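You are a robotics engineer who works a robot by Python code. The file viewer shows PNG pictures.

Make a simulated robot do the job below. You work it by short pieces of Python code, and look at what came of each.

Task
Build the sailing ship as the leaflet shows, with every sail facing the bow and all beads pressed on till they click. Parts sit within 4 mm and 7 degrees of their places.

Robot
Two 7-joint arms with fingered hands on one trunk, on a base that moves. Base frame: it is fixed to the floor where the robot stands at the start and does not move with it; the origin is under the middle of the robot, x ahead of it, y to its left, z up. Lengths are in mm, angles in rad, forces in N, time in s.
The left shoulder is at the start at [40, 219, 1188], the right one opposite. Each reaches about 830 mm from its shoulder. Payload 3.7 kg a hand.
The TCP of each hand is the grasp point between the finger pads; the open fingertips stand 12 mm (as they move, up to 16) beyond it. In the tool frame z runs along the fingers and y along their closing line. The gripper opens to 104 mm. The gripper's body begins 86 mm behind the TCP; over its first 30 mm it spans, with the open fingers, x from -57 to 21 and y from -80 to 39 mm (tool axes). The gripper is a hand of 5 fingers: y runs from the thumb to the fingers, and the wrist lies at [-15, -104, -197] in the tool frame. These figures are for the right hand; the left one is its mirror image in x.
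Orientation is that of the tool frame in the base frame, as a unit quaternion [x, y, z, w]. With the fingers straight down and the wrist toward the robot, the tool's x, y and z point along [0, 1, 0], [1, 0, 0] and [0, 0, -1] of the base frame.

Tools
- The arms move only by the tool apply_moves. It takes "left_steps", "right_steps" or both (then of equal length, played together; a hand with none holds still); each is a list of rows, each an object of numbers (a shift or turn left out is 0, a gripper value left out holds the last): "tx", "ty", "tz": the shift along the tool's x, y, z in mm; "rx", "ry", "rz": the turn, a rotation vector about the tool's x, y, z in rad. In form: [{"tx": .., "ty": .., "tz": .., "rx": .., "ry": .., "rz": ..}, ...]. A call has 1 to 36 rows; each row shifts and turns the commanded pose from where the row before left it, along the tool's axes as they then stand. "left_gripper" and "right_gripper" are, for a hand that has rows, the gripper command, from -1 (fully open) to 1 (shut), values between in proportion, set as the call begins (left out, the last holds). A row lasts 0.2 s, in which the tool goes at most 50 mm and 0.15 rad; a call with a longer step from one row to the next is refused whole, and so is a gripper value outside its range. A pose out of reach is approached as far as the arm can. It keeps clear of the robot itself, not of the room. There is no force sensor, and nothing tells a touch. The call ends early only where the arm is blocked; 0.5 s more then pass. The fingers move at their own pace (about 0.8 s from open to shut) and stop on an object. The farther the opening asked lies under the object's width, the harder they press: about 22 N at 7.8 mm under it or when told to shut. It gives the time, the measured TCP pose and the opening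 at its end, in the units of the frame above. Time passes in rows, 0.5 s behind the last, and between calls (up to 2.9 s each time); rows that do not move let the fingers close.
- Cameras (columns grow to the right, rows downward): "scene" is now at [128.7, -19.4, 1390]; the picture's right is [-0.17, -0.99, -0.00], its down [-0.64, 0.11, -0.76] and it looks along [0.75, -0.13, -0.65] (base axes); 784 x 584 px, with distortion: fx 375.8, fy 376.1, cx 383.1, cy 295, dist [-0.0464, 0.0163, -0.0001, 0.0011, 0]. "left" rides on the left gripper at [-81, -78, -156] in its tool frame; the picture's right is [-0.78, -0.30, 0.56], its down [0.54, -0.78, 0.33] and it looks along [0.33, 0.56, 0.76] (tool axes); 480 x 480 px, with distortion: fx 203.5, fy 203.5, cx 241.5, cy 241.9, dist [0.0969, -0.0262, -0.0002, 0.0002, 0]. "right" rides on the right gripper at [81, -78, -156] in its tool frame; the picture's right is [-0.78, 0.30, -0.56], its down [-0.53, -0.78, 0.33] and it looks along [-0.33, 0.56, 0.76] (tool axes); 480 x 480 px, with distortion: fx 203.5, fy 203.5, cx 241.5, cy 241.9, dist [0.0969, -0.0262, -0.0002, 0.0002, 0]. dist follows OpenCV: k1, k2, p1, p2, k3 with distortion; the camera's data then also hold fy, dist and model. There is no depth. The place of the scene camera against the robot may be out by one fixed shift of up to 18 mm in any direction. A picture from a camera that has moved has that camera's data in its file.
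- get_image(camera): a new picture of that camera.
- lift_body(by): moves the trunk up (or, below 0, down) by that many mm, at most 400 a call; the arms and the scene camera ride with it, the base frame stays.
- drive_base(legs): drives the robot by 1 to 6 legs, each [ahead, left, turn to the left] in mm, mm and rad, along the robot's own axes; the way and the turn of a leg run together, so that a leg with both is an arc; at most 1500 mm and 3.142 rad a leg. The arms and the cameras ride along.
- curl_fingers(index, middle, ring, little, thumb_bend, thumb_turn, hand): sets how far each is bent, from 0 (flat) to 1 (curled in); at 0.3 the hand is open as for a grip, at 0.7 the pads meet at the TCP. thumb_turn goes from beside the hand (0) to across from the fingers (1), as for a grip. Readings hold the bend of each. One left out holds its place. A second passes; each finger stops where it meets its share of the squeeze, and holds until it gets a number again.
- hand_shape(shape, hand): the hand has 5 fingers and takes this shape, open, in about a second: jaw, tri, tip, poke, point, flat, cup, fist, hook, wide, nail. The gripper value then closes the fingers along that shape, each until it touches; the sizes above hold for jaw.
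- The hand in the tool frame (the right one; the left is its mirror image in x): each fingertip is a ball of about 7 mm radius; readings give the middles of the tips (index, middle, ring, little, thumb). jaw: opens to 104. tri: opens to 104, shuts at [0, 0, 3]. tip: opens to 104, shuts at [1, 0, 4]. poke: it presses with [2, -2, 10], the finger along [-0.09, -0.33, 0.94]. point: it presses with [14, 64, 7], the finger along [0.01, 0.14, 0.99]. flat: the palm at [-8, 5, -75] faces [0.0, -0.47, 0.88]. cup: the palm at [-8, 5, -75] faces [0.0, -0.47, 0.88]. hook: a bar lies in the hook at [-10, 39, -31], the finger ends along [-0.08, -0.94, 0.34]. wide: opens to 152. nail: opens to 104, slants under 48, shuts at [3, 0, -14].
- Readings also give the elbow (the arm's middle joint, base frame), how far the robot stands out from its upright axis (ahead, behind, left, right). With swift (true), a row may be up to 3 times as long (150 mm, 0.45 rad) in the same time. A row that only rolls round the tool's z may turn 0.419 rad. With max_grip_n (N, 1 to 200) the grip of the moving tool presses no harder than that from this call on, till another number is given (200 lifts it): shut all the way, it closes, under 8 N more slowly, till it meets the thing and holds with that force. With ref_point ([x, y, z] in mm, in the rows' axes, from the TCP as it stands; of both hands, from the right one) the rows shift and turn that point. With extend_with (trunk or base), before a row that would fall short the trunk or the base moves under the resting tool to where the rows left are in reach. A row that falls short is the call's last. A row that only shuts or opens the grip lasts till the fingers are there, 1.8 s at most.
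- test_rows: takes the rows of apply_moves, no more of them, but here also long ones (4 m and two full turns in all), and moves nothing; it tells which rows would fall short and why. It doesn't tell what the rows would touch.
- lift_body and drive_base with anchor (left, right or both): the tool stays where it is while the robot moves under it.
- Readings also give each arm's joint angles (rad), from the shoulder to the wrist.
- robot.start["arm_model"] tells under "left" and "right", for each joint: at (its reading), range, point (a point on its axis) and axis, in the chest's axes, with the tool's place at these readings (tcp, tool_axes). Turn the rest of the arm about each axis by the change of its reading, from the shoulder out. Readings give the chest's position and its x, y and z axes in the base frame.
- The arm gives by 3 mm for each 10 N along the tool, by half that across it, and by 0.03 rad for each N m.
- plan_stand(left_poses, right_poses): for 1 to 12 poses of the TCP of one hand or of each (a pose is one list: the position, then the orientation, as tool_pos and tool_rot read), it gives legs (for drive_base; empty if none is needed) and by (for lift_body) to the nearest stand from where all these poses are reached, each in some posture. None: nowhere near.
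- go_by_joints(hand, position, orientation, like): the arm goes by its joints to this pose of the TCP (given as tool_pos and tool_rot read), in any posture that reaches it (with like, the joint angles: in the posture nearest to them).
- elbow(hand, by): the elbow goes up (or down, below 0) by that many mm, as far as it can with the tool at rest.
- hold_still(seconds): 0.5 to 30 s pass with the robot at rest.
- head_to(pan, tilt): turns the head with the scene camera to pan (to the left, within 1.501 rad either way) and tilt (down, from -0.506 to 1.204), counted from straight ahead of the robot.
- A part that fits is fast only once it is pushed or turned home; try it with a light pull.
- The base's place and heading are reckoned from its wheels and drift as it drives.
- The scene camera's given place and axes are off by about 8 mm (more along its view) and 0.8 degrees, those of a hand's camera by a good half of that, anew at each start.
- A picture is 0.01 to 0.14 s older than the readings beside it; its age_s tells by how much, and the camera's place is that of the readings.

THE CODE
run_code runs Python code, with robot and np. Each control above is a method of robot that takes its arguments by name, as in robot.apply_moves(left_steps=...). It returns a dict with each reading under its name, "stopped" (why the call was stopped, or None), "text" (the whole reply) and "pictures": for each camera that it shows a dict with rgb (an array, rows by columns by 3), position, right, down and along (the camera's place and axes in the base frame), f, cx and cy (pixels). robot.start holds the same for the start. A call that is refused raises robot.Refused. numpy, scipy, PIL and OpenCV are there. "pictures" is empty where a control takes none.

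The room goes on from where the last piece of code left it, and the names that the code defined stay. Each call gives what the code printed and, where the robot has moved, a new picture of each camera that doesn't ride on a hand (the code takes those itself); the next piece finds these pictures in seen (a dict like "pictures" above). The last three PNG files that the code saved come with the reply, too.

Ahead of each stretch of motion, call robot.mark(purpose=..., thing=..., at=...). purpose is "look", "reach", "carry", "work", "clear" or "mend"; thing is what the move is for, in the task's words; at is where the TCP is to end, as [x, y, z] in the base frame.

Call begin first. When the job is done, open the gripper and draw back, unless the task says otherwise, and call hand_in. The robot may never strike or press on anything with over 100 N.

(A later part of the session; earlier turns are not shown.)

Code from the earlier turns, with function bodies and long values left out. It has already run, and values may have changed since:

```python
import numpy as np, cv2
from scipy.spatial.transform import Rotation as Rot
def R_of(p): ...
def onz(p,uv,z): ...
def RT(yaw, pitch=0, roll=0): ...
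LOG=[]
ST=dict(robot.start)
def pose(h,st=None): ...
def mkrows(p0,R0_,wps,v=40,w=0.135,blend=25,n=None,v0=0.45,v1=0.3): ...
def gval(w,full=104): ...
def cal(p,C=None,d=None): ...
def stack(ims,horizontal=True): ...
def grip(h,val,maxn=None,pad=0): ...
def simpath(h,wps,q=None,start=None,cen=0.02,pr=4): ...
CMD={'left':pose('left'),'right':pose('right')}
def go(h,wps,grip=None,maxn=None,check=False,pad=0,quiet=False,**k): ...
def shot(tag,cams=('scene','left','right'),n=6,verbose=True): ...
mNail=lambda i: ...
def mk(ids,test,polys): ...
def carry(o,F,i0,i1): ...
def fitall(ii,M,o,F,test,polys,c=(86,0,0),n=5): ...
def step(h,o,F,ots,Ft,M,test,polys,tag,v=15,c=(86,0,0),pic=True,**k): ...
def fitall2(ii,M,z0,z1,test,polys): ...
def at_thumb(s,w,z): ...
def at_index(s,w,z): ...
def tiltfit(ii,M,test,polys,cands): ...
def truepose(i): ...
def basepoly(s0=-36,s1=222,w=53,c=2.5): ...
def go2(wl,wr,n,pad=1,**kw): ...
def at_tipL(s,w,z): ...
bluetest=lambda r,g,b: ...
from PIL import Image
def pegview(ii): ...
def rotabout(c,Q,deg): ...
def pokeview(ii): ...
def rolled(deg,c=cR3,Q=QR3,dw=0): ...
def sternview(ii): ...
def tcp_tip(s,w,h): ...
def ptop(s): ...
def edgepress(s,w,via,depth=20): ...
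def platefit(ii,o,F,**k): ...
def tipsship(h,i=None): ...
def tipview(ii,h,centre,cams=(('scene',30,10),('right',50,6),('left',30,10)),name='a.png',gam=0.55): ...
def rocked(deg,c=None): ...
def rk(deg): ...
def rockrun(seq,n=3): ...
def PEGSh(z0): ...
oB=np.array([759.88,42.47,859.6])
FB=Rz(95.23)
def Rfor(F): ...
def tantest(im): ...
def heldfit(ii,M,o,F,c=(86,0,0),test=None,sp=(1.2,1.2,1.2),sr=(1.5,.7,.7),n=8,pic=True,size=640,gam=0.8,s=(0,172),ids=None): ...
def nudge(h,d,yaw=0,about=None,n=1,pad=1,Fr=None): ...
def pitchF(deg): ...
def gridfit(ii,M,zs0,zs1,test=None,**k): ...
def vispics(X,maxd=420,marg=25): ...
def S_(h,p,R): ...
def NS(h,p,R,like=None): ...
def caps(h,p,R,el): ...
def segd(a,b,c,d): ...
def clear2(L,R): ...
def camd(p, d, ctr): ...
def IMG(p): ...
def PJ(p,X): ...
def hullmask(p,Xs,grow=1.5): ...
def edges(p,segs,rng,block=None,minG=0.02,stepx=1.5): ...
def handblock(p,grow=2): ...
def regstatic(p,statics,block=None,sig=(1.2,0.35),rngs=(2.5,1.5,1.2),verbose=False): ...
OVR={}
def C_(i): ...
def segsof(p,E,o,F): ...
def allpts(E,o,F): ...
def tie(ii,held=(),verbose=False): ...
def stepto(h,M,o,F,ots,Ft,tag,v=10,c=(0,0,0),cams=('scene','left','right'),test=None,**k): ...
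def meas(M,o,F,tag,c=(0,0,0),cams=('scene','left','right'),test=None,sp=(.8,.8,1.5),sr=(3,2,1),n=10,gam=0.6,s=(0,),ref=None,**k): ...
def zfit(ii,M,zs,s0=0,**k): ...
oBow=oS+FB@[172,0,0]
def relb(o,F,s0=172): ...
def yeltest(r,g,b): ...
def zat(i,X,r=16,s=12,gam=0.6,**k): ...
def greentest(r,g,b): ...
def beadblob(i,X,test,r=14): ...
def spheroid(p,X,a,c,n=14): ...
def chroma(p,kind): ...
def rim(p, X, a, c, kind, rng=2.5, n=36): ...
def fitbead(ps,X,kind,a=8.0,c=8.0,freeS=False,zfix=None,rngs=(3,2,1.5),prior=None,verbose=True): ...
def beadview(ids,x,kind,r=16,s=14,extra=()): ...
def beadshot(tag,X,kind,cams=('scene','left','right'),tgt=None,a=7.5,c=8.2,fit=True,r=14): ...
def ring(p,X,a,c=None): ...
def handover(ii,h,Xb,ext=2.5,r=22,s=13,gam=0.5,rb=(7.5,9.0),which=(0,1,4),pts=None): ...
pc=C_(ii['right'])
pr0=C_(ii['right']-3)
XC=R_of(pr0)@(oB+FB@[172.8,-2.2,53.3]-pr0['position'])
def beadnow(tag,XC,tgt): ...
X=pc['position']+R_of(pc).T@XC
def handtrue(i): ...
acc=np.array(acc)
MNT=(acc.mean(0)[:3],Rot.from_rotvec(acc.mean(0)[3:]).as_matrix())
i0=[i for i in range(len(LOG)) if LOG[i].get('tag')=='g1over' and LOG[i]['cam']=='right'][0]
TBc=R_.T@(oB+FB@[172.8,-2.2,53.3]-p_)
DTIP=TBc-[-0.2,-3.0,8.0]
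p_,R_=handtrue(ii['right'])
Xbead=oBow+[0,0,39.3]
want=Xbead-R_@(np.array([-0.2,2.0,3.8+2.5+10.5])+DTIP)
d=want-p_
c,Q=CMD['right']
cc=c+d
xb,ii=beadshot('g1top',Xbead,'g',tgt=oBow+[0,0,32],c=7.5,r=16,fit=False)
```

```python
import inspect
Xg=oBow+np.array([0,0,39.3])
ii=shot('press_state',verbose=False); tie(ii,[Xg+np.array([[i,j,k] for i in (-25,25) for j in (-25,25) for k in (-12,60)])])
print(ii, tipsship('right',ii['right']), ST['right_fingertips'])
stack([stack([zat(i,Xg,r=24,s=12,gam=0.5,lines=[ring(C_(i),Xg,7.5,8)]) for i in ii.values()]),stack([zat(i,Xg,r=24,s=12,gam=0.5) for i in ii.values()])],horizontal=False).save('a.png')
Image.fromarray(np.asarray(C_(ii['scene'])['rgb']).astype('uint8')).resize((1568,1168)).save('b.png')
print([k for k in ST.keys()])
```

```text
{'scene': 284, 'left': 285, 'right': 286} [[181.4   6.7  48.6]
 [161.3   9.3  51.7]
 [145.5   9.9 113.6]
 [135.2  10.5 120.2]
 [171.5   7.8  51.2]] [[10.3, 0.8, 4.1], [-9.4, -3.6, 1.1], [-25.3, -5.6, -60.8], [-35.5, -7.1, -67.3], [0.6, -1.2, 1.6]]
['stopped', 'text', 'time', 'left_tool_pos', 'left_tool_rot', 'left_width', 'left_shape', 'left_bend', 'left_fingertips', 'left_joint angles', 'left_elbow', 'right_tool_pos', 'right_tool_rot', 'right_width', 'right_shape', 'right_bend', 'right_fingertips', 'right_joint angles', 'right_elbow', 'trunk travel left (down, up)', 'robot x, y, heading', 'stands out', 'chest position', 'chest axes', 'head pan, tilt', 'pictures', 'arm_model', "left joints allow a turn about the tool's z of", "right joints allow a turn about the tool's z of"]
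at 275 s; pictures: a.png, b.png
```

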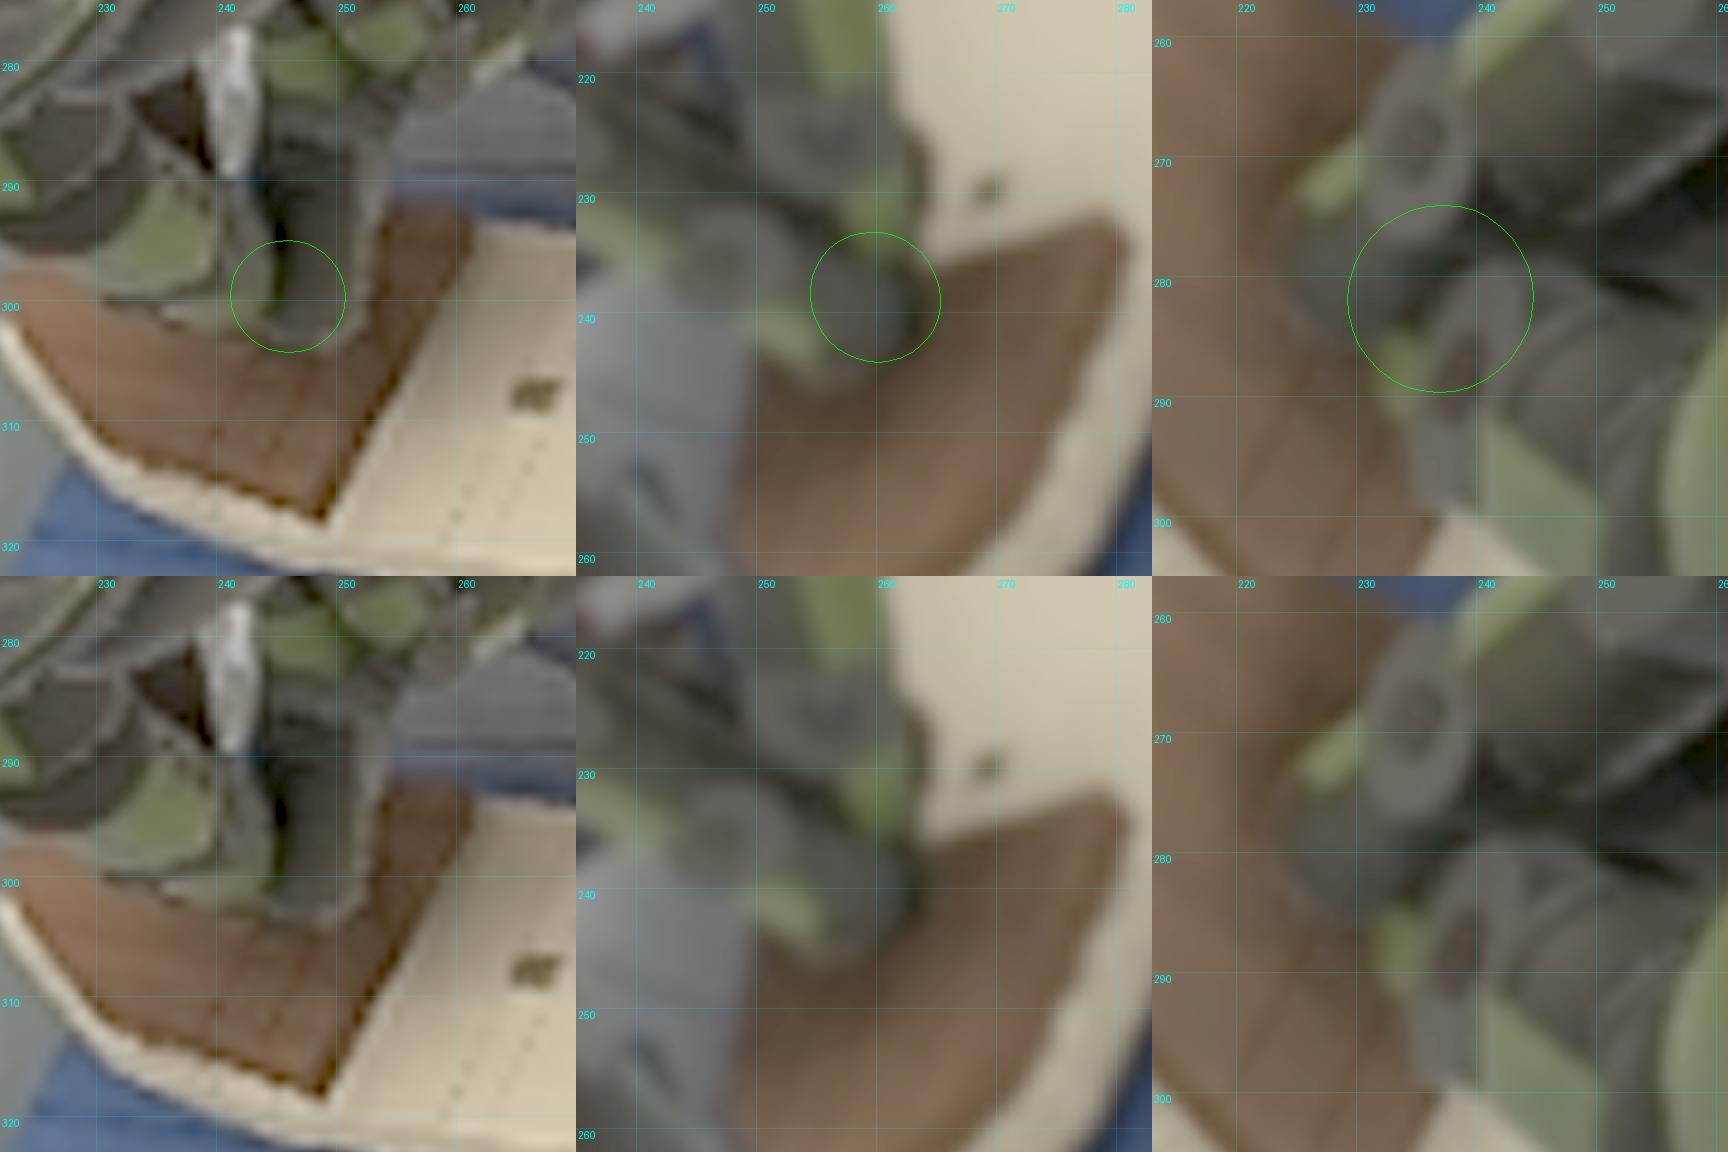

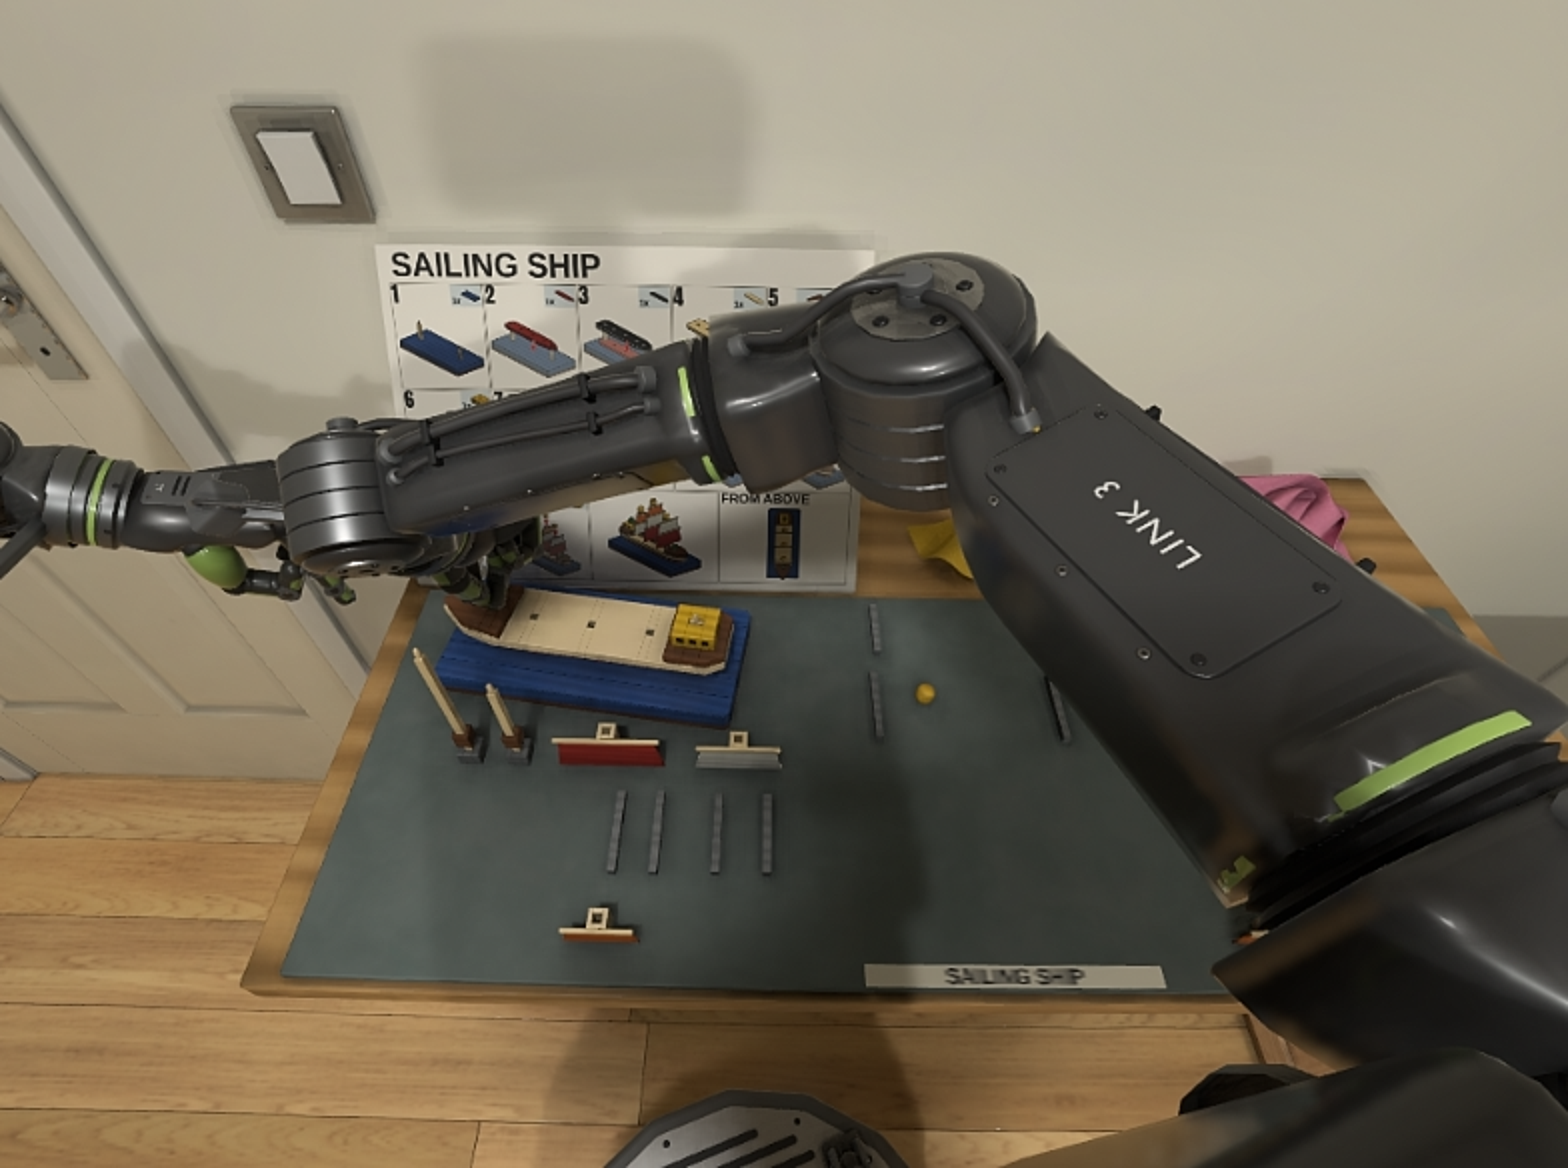

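```python
p_,R_=pose('right'); Rc=CMD['right'][1]
# pose that puts the thumb tip straight over the bead
tip=np.array(ST['right_fingertips'][4])+DTIP
tgt=oBow+np.array([0,0,39.3+15+14])-Rc@tip
robot.mark(purpose='work',thing='green bead on the bow pin',at=tgt.tolist())
go('right',[(p_+[0,0,3],Rc),(tgt,Rc)],v=12,blend=1,pad=1)
x,ii=beadshot('g1_after_press',Xg,'g')
print(tipsship('right',ii['right']))
```

```text
right t 276.6 at [741.  211.3 929.2] yaw 10.0 meas-cmd [-3.5 -0.6 -0.3] deg [ 0.1  -0.24 -0.02] w 0.1 q [ 1.6   0.03 -1.82  1.34  1.01 -1.46  1.82]
bead [745.14 214.17 897.98   7.5    8.2 ] n [36, 36, 26] med 0.31
ship [172.33  -0.97  38.38]
[[175.5   1.9  65.1]
 [156.6   5.1  68.2]
 [140.9   6.  129. ]
 [129.4   7.3 133.6]
 [166.1   3.1  68.2]]
at 277 s; pictures: scene, a.png
```

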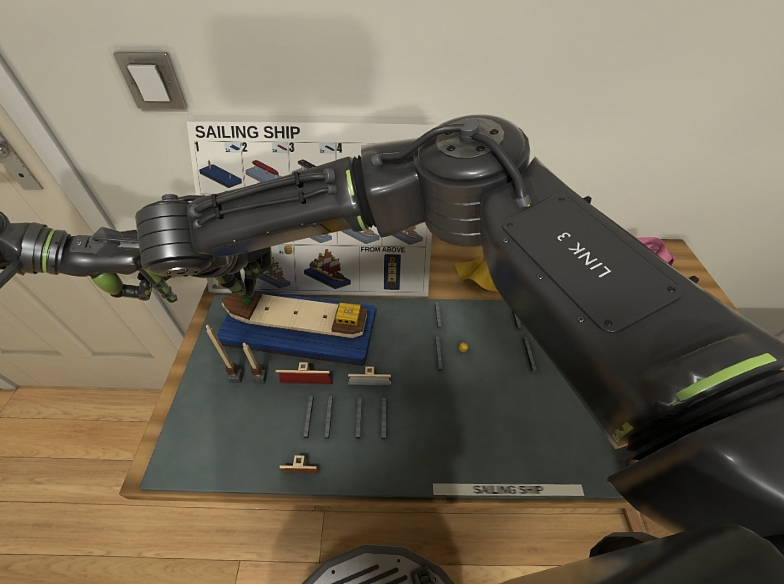

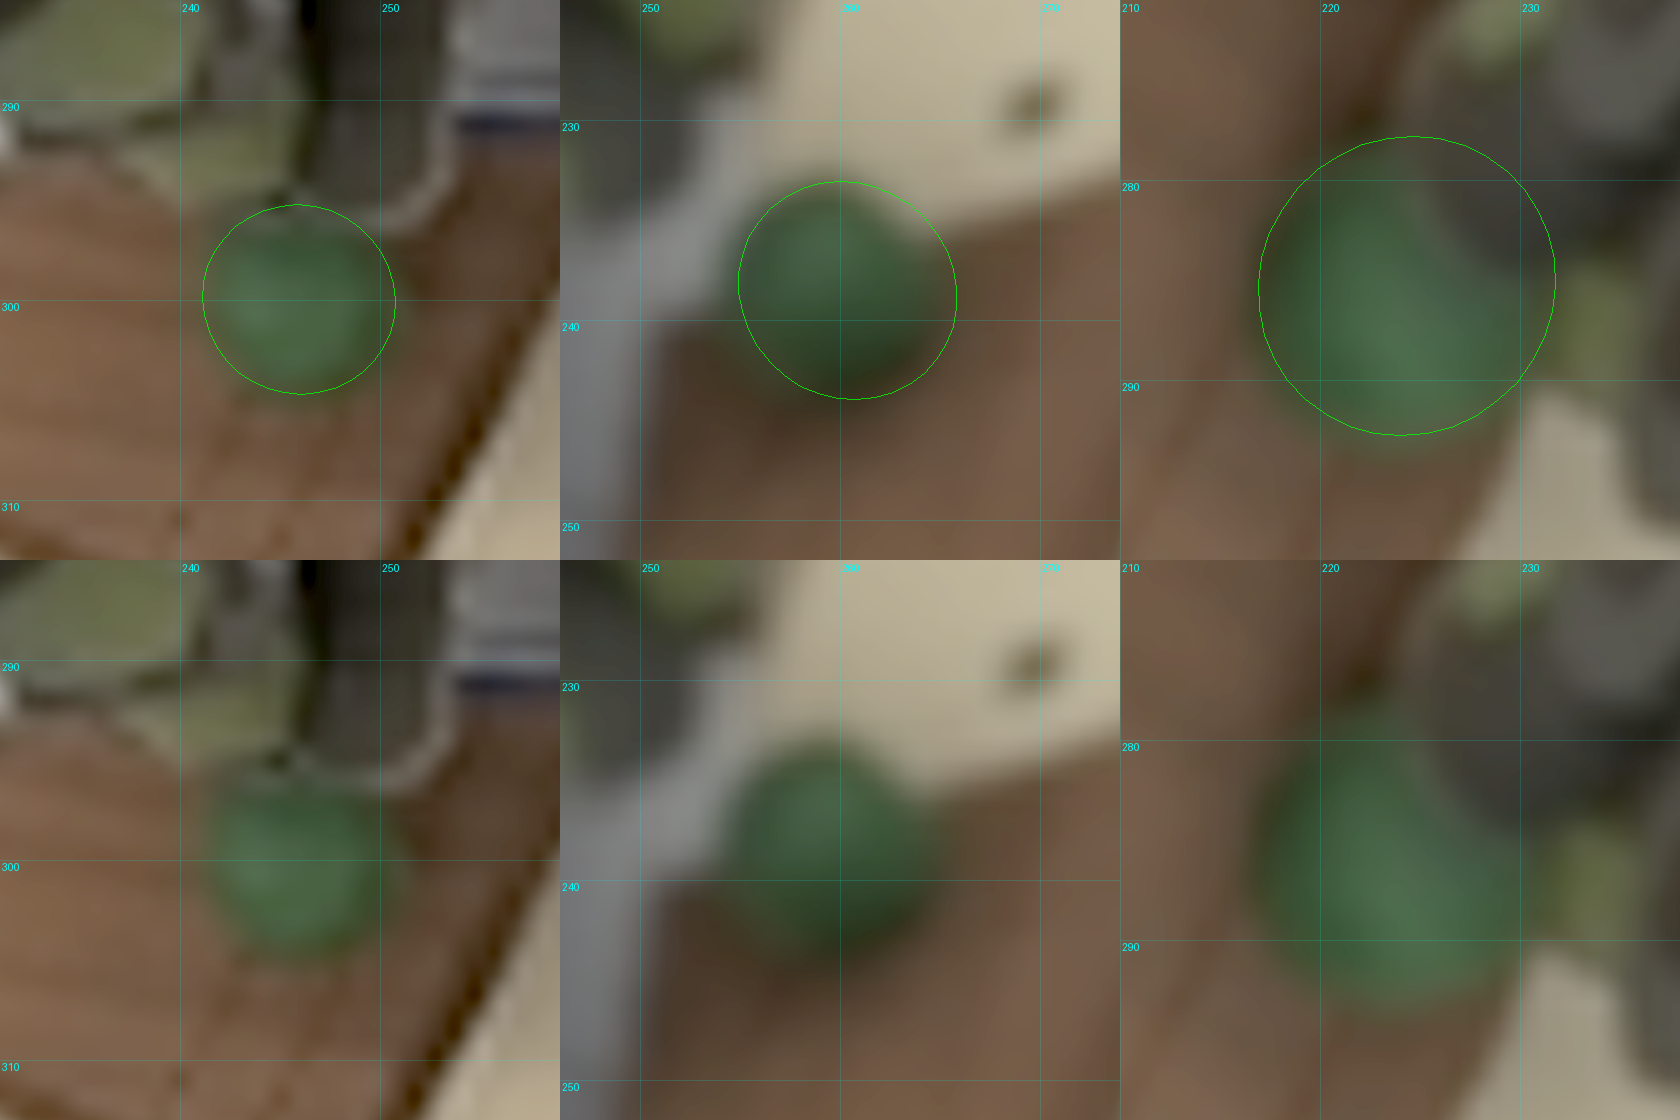

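```python
ph,Rh=handtrue(ii['right']); pm,Rm=pose('right')
print('true-meas',np.round(FB.T@(ph-pm),2),'meas-cmd',np.round(pm-CMD['right'][0],2))
Xg=oBow+np.array([0,0,39.0])
want=Xg-Rh@TBc
d=want-ph; print(np.round(FB.T@d,1))
c,Q=CMD['right']
t1=c+d*[1,1,0.15]; t2=c+d
robot.mark(purpose='work',thing='green bead on the bow pin (light pull)',at=t2.tolist())
go('right',[(t1,Q)],grip=gval(32),n=2,pad=1)
ii=shot('g1_pull_hover',verbose=False); tie(ii,[Xg+np.array([[i,j,k] for i in (-25,25) for j in (-25,25) for k in (-12,60)])])
ph,Rh=handtrue(ii['right']); print('remaining',np.round(FB.T@(Xg-Rh@TBc-ph),2))
```

```text
true-meas [-2.03 -2.04 -1.07] meas-cmd [-3.45 -0.57 -0.3 ]
[  3.3  -3.2 -21.2]
right t 278.2 at [744.7 215.3 926.6] yaw 10.0 meas-cmd [-2.6 -0.1  0.3] deg [ 0.09 -0.07 -0.02] w 28.6 q [ 1.59  0.02 -1.82  1.32  1.01 -1.45  1.81]
remaining [  0.48   0.06 -18.42]
at 278 s; pictures: scene
```

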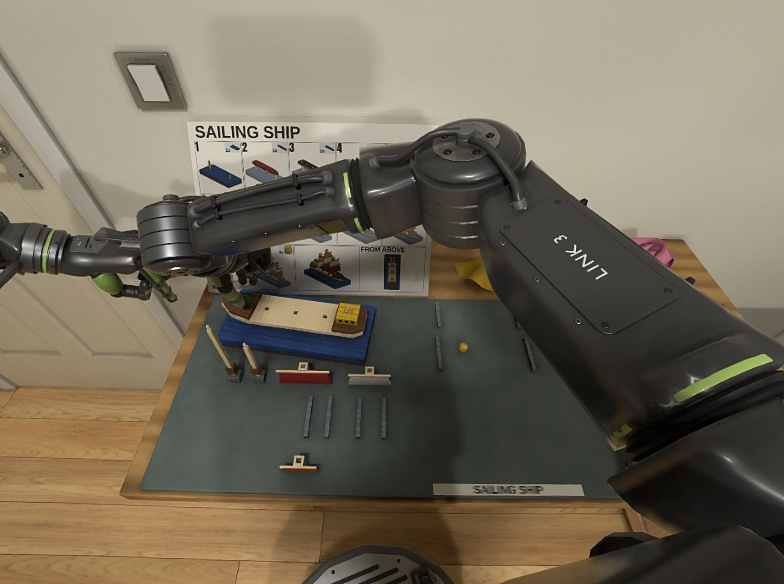

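```python
nudge('right',[0.4,0,-17.6],n=3,pad=0)
grip('right',1,maxn=3)
ii=shot('g1_pull_closed',verbose=False); tie(ii,[Xg+np.array([[i,j,k] for i in (-25,25) for j in (-25,25) for k in (-12,60)])])
ims1=stack([zat(i,Xg,r=18,s=14,gam=0.5,lines=[ring(C_(i),Xg,7.5,8)]) for i in ii.values()])
print(tipsship('right',ii['right']))
nudge('right',[0,0,6],n=3,pad=1)
ii=shot('g1_pull_up',verbose=False); tie(ii,[Xg+np.array([[i,j,k] for i in (-25,25) for j in (-25,25) for k in (-12,60)])])
print(tipsship('right',ii['right']),ST['right_width'])
ims2=stack([zat(i,Xg,r=18,s=14,gam=0.5,lines=[ring(C_(i),Xg,7.5,8)]) for i in ii.values()])
stack([ims1,ims2],horizontal=False).save('a.png')
```

```text
right t 279.2 at [745.  216.2 907.5] yaw 10.0 meas-cmd [-2.3  0.4 -1.2] deg [ 0.1  -0.24 -0.02] w 29.3 q [ 1.56  0.01 -1.84  1.3   0.98 -1.43  1.82]
right [745.  215.8 907.9] yaw 10.0 z-axis [ 0.004  0.002 -1.   ] w 3.6 q [ 1.56  0.01 -1.84  1.3   0.98 -1.43  1.82] elbow [702.2, -96.6, 1183.7]
t 280.7 stopped None chest [294.8, -118.9, 1190.2]
[[10.4, 6.8, 4.9], [-9.5, 9.0, 4.8], [-25.0, -6.3, -56.6], [-35.8, -8.1, -63.1], [-0.3, -15.0, 3.5]]
[[183.4  -7.6  42. ]
 [163.8 -11.7  42.1]
 [147.    2.1 103.5]
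 [136.1   2.9 110. ]
 [170.6  13.1  43.4]]
right t 282.0 at [744.1 216.5 915.5] yaw 10.0 meas-cmd [-3.2  0.7  0.8] deg [ 0.1  -0.24 -0.02] w 2.6 q [ 1.57  0.01 -1.83  1.3   0.99 -1.44  1.81]
[[179.4  -2.8  50.4]
 [162.7  -9.1  49.7]
 [145.1   3.4 115. ]
 [134.1   3.2 121.2]
 [170.2  10.1  50.4]] 2.6
at 282 s; pictures: scene, a.png
```

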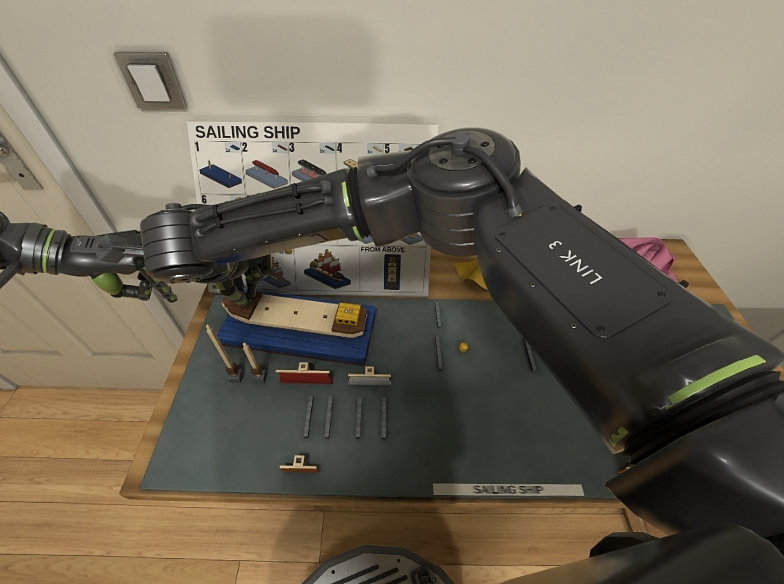

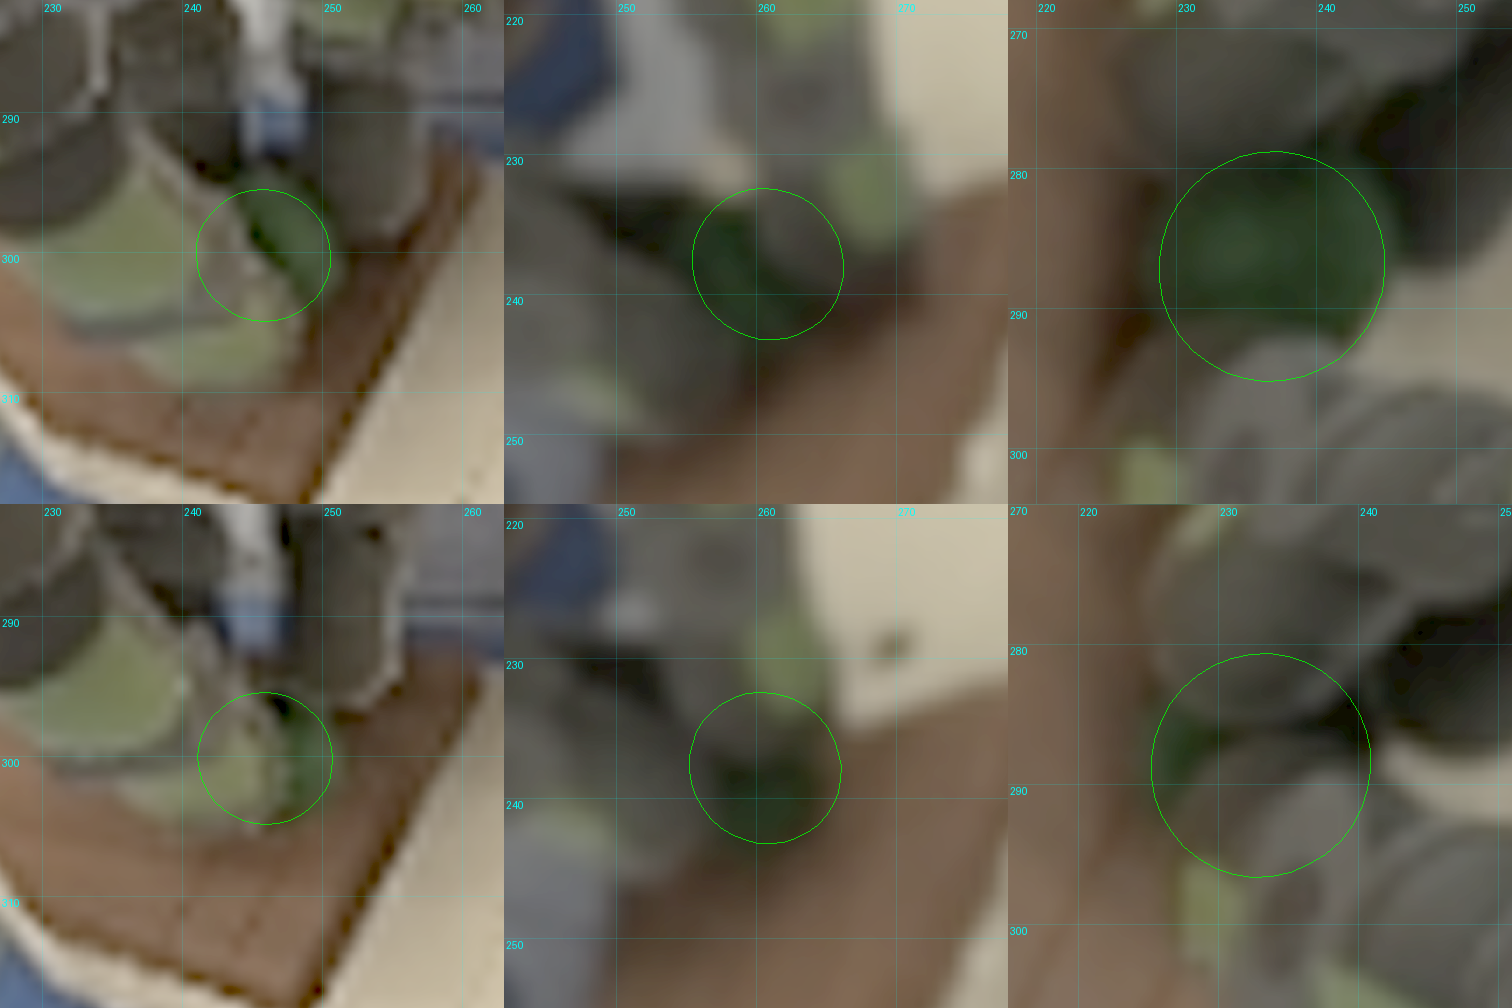

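```python
Xg2=np.array([667,-604,843.5])
print(vispics(Xg2,maxd=600))
ims=[]
for i in (9,11,13,42,51):
    ims.append(zat(i,Xg2,r=50,s=4,gam=0.6))
stack(ims).save('a.png')
Image.fromarray(np.asarray(C_(262)['rgb']).astype('uint8')).resize((1568,1168)).save('b.png')
zat(181,np.array([720,-560,850]),r=90,s=7,gam=0.6).save('c.png')
```

```text
[(6, 'r', 571, (229, 153)), (9, 'r', 547, (320, 434)), (11, 'r', 524, (283, 204)), (13, 'r', 370, (56, 38))]
at 282 s; pictures: a.png, b.png, c.png
```

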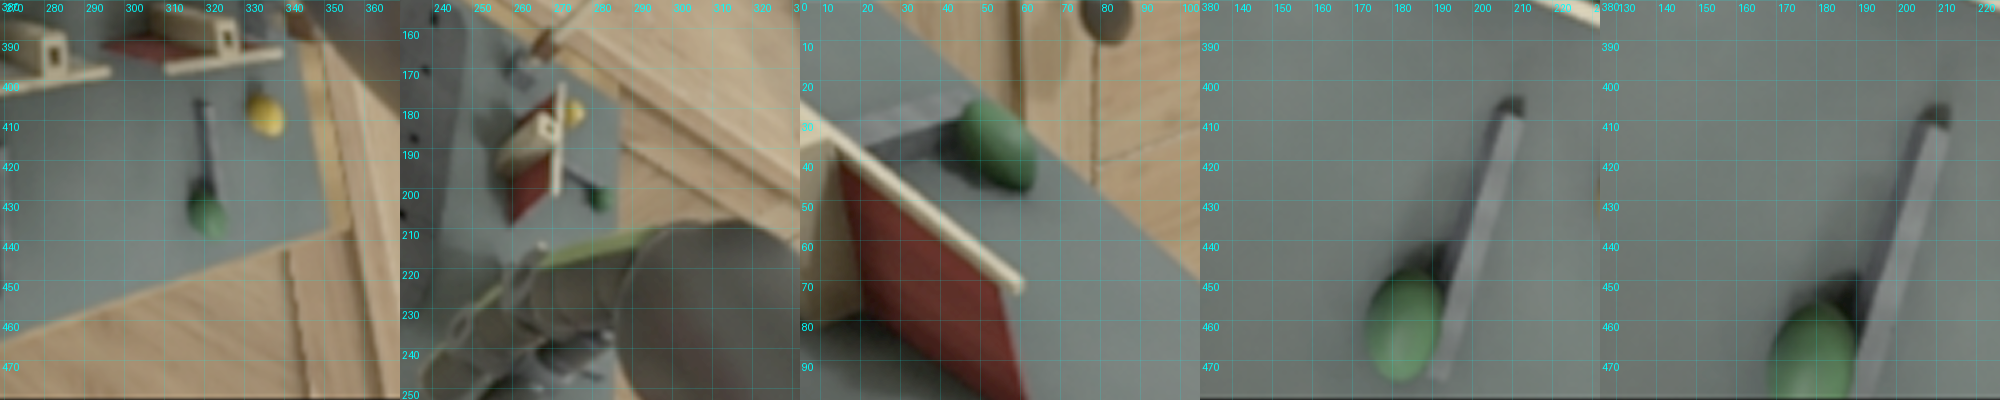

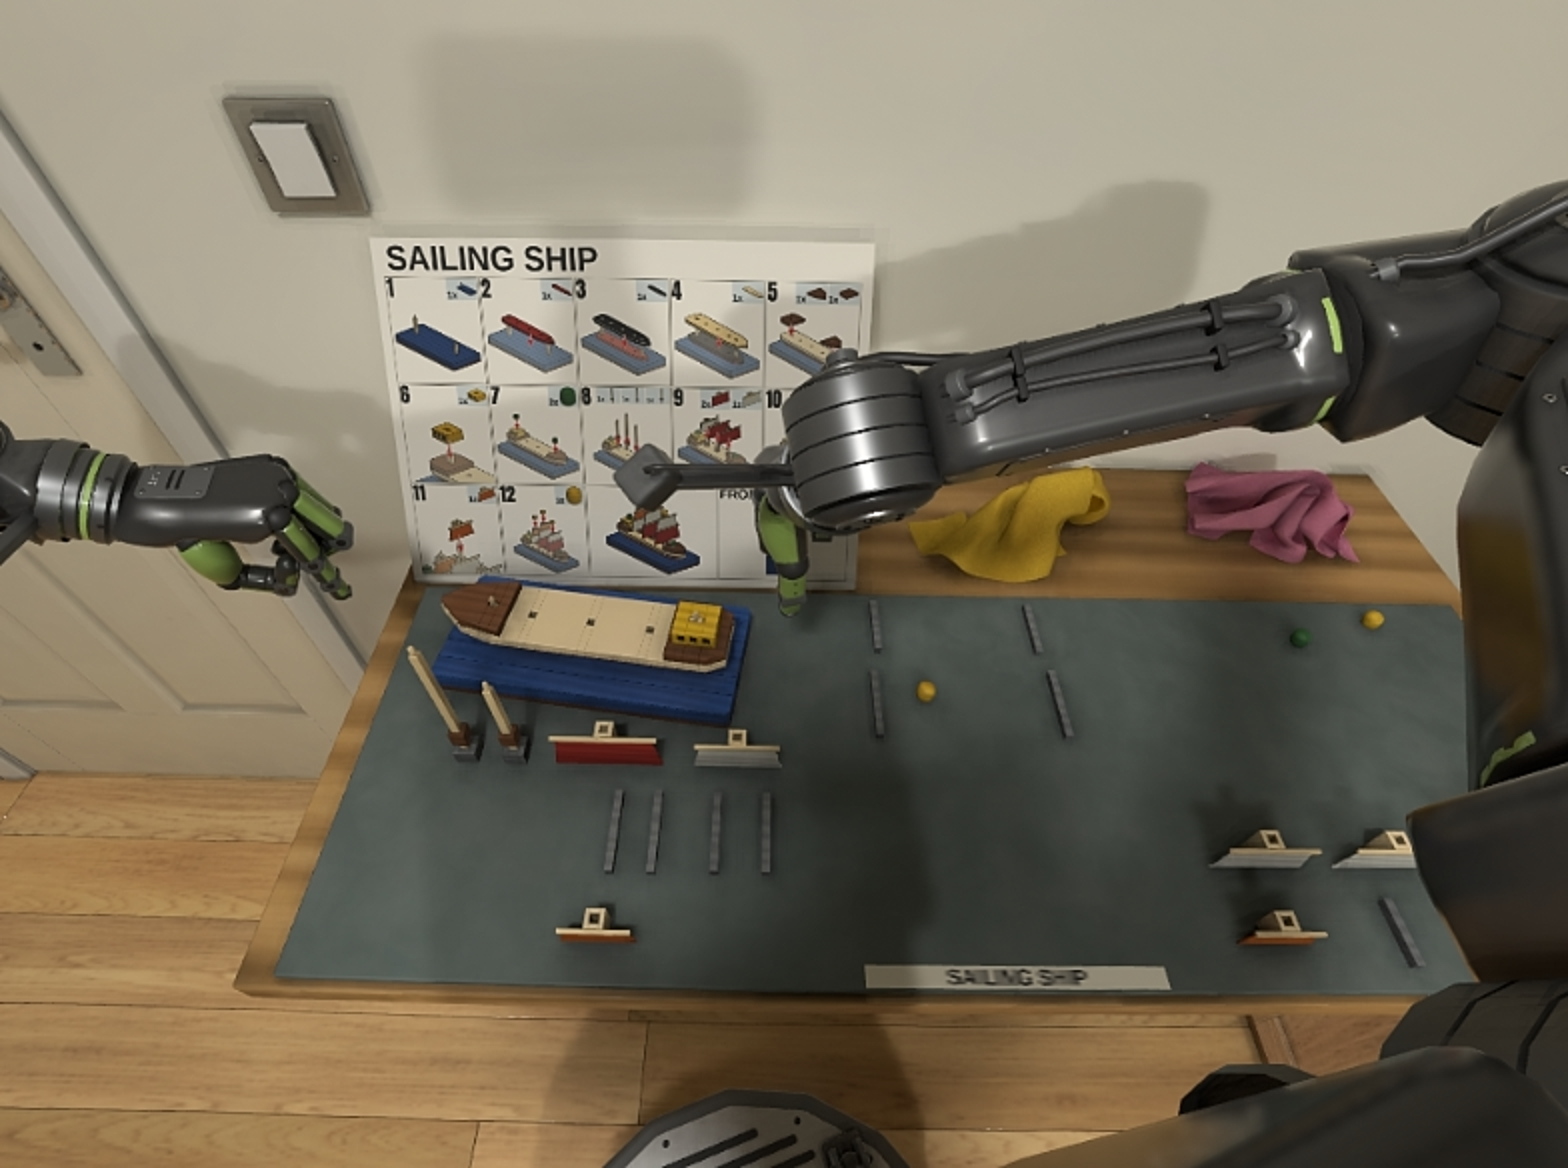

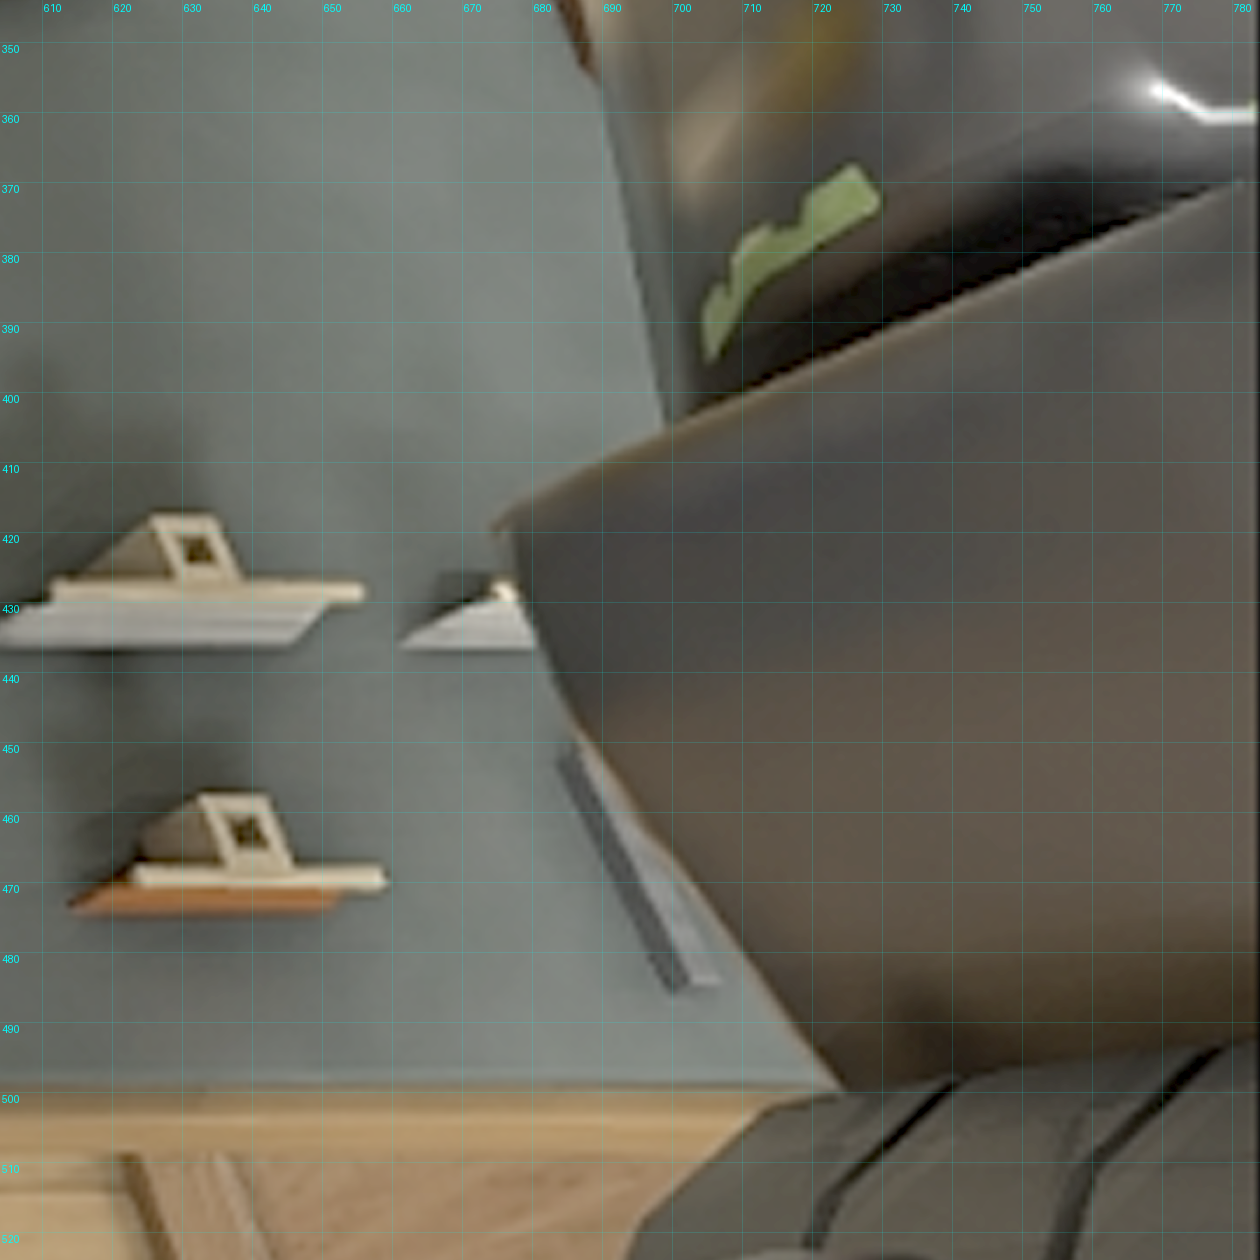

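```python
Rg=RT(42)
ph=Xg2*[1,1,0]+[0,0,851.6+24]-1.3*Rg[:,1]
wps=[(np.array([748,205,960.]),RT(10)),(np.array([790,0,975.]),RT(14)),(np.array([840,-290,965.]),RT(22)),(np.array([745,-510,935.]),RT(36)),(ph+[0,0,25],Rg),(ph,Rg)]
simpath('right',wps)
rows=mkrows(*CMD['right'],wps,v=45); print(len(rows)); print(robot.test_rows(right_steps=rows[:36])['text'])
```

```text
[744. 216. 916.] 10 [ 1.56  0.01 -1.83  1.29  0.98 -1.43  1.81] err 0.0 elbow [ 702.  -95. 1184.]
[751. 190. 959.] 10 [ 1.65  0.12 -1.79  1.44  1.04 -1.49  1.79] err 0.0 elbow [ 719. -124. 1212.]
[763. 132. 965.] 11 [ 1.69  0.31 -1.81  1.68  1.02 -1.49  1.82] err 0.0 elbow [ 743. -179. 1223.]
[775.  74. 970.] 13 [ 1.72  0.5  -1.84  1.87  1.   -1.47  1.81] err 0.0 elbow [ 757. -239. 1230.]
[787.  15. 974.] 14 [ 1.76  0.7  -1.86  2.04  0.97 -1.44  1.76] err 0.0 elbow [ 759. -303. 1234.]
[798. -44. 973.] 15 [ 1.78  0.91 -1.9   2.16  0.93 -1.39  1.67] err 0.0 elbow [ 747. -370. 1229.]
[ 808. -104.  971.] 17 [ 1.8   1.14 -1.92  2.25  0.9  -1.32  1.52] err 0.0 elbow [ 720. -437. 1219.]
[ 818. -163.  969.] 18 [ 1.81  1.38 -1.93  2.29  0.9  -1.23  1.31] err 0.0 elbow [ 677. -497. 1204.]
[ 828. -222.  967.] 20 [ 1.81  1.61 -1.91  2.28  0.95 -1.13  1.05] err 0.0 elbow [ 625. -543. 1187.]
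[ 836. -281.  965.] 22 [ 1.8   1.8  -1.87  2.23  1.05 -1.03  0.76] err 0.0 elbow [ 573. -571. 1175.]
[ 820. -337.  959.] 25 [ 1.76  2.   -1.83  2.21  1.19 -0.95  0.46] err 0.0 elbow [ 514. -591. 1165.]
[ 796. -391.  951.] 28 [ 1.72  2.18 -1.8   2.17  1.38 -0.89  0.11] err 0.0 elbow [ 456. -598. 1163.]
[ 773. -446.  944.] 32 [ 1.7   2.32 -1.79  2.08  1.6  -0.88 -0.27] err 0.0 elbow [ 411. -596. 1162.]
[ 748. -500.  936.] 35 [ 1.71  2.42 -1.78  1.96  1.79 -0.94 -0.62] err 0.0 elbow [ 380. -591. 1158.]
[ 714. -547.  922.] 38 [ 1.71  2.51 -1.8   1.84  1.92 -1.01 -0.91] err 0.0 elbow [ 353. -583. 1153.]
[ 678. -591.  905.] 41 [ 1.69  2.56 -1.83  1.71  2.05 -1.08 -1.18] err 0.0 elbow [ 336. -578. 1156.]
[ 666. -605.  876.] 42 [ 1.68  2.55 -1.92  1.63  2.11 -1.04 -1.32] err 0.0 elbow [ 338. -579. 1157.]
23
every row is in reach
right fingertips at the last pose, as now bent (base frame): [[662.0, -598.0, 870.0], [677.0, -607.0, 870.0], [677.0, -628.0, 935.0], [684.0, -638.0, 941.0], [657.0, -613.0, 871.0]]
at 282 s; pictures: scene
```

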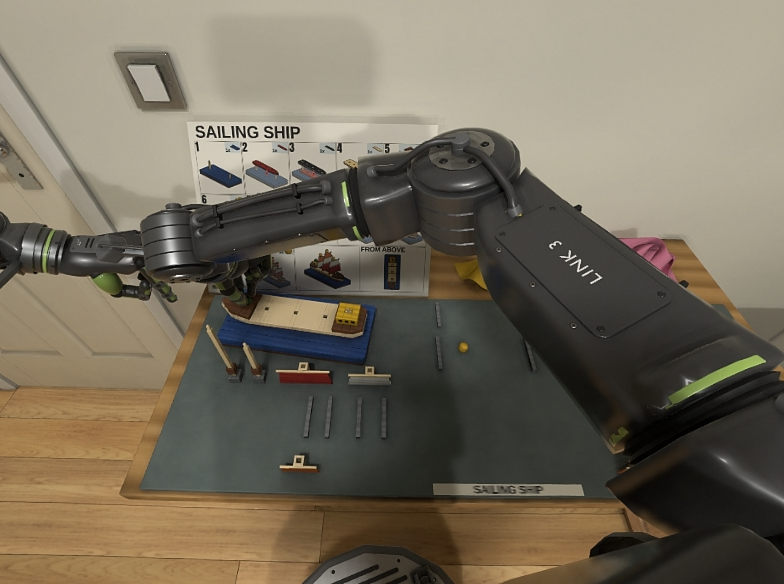

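```python
robot.mark(purpose='reach',thing='second green bead',at=(ph-[0,0,24]).tolist())
go('right',wps,grip=gval(32),maxn=8,v=45,pad=1)
ii=shot('g2_hover',cams=('right',),verbose=False); i=ii['right']
p=cal(LOG[i],d=np.zeros(6)); OVR[i]=p
b=beadblob(i,Xg2,greentest); print(b, onz(p,b[0],843.5))
x=fitbead([p],onz(p,b[0],843.5),'g',7.5,8.2,zfix=843.5)
stack([zat(i,x[:3],r=40,s=10,gam=0.6,lines=[ring(p,x[:3],7.5,8.2)]),Image.fromarray(np.asarray(p['rgb']).astype('uint8')).resize((800,800))]).save('a.png')
print(ST['right_fingertips'])
```

```text
right t 287.9 at [ 663.6 -604.8  873.6] yaw 41.9 meas-cmd [-2.4  0.1 -2. ] deg [ 0.07 -0.41 -0.05] w 32.2 q [ 1.6   2.54 -1.95  1.65  2.21 -0.96 -1.37]
(array([229.90610329, 288.66666667]), np.int64(213)) [ 669.19606967 -605.85126591  843.5       ]
bead [ 669.25 -605.81  843.5     7.51    8.2 ] n [36] med 0.34
[[8.4, 22.8, 4.0], [-9.3, 23.8, 3.8], [-25.1, -7.1, -54.8], [-35.8, -8.1, -62.2], [0.6, -22.6, 3.2]]
at 288 s; pictures: scene, a.png
```

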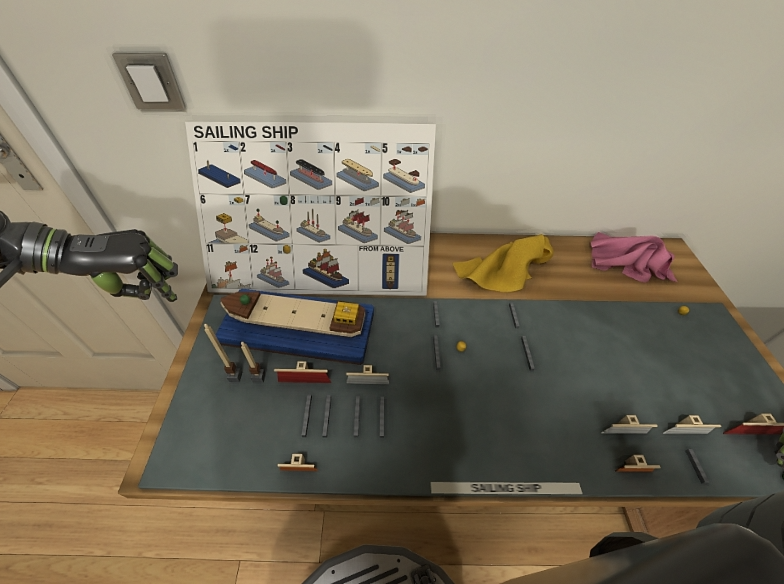

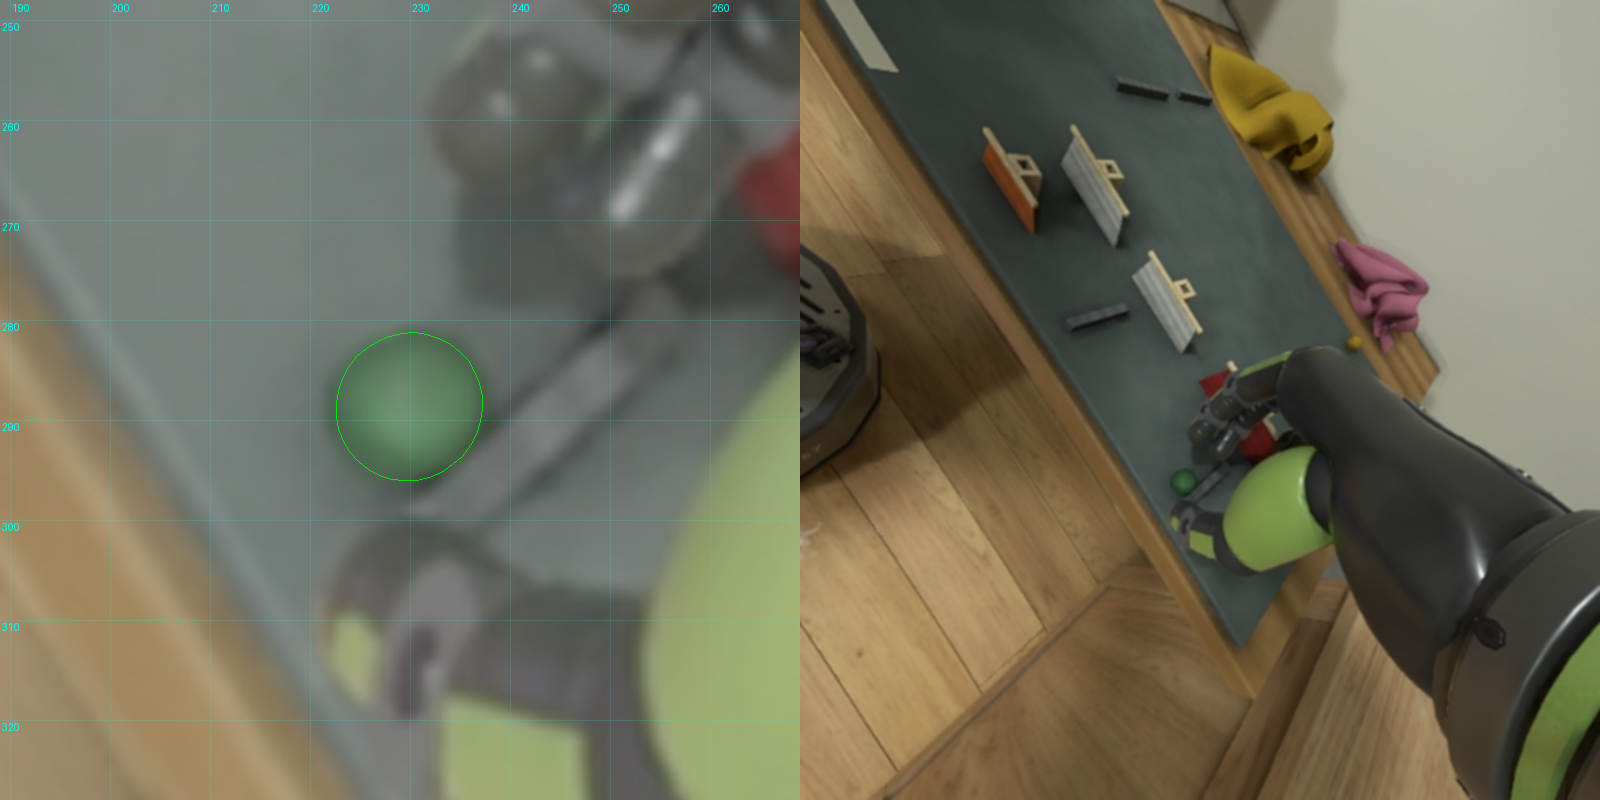

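```python
ph_,Rh=handtrue(i); pm,Rm=pose('right'); print(np.round(ph_-pm,2))
Xg2=x[:3].copy()
A=onz(p,(230,299.2),842); B=onz(p,(253.5,278.5),842); C=onz(p,(237.3,300.2),842); print(A,B,C)
u=(B-A)/np.linalg.norm(B-A); n=np.array([-u[1],u[0],0]); print('rail dir',np.degrees(np.arctan2(u[1],u[0])),'bead dist',(Xg2-A)@n,(Xg2-A)@u,'width',(A-C)@n)
for yw in (35,42,48):
    R_=RT(yw); tcp=Xg2-R_@TBc
    for nm,t in (('idx',[10.4,6.8,4.9]),('mid',[-9.5,9,4.8]),('mid open',[-9.3,23.8,3.8]),('th',[-.3,-15,3.5]),('th open',[.6,-22.6,3.2])):
        q=tcp+R_@(np.array(t)+DTIP); print(yw,nm,'along %.1f across %.1f z %.1f'%((q-A)@u,(q-A)@n,q[2]))
```

```text
[ 0.98 -0.55  1.02]
[ 665.57370168 -615.64305485  842.        ] [ 705.14312322 -607.15088575  842.        ] [ 673.39824797 -620.06600523  842.        ]
rail dir 12.112763383720598 bead dist 8.845071627235955 5.6554179610693645 width 5.966354498651946
35 idx along 10.6 across 22.4 z 846.9
35 mid along 20.3 across 4.9 z 847.0
35 mid open along 33.9 across 10.9 z 848.0
35 th along -5.4 across 4.1 z 848.3
35 th open along -12.7 across 2.0 z 848.6
42 idx along 8.9 across 22.9 z 846.9
42 mid along 20.7 across 6.8 z 847.0
42 mid open along 33.4 across 14.3 z 848.0
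42 th along -4.7 across 2.8 z 848.3
42 th open along -11.7 across -0.2 z 848.6
48 idx along 7.4 across 23.2 z 846.9
48 mid along 20.8 across 8.3 z 847.0
48 mid open along 32.7 across 17.2 z 848.0
48 th along -4.0 across 1.7 z 848.3
48 th open along -10.7 across -2.0 z 848.6
at 288 s; pictures: none, as the robot has not moved
```

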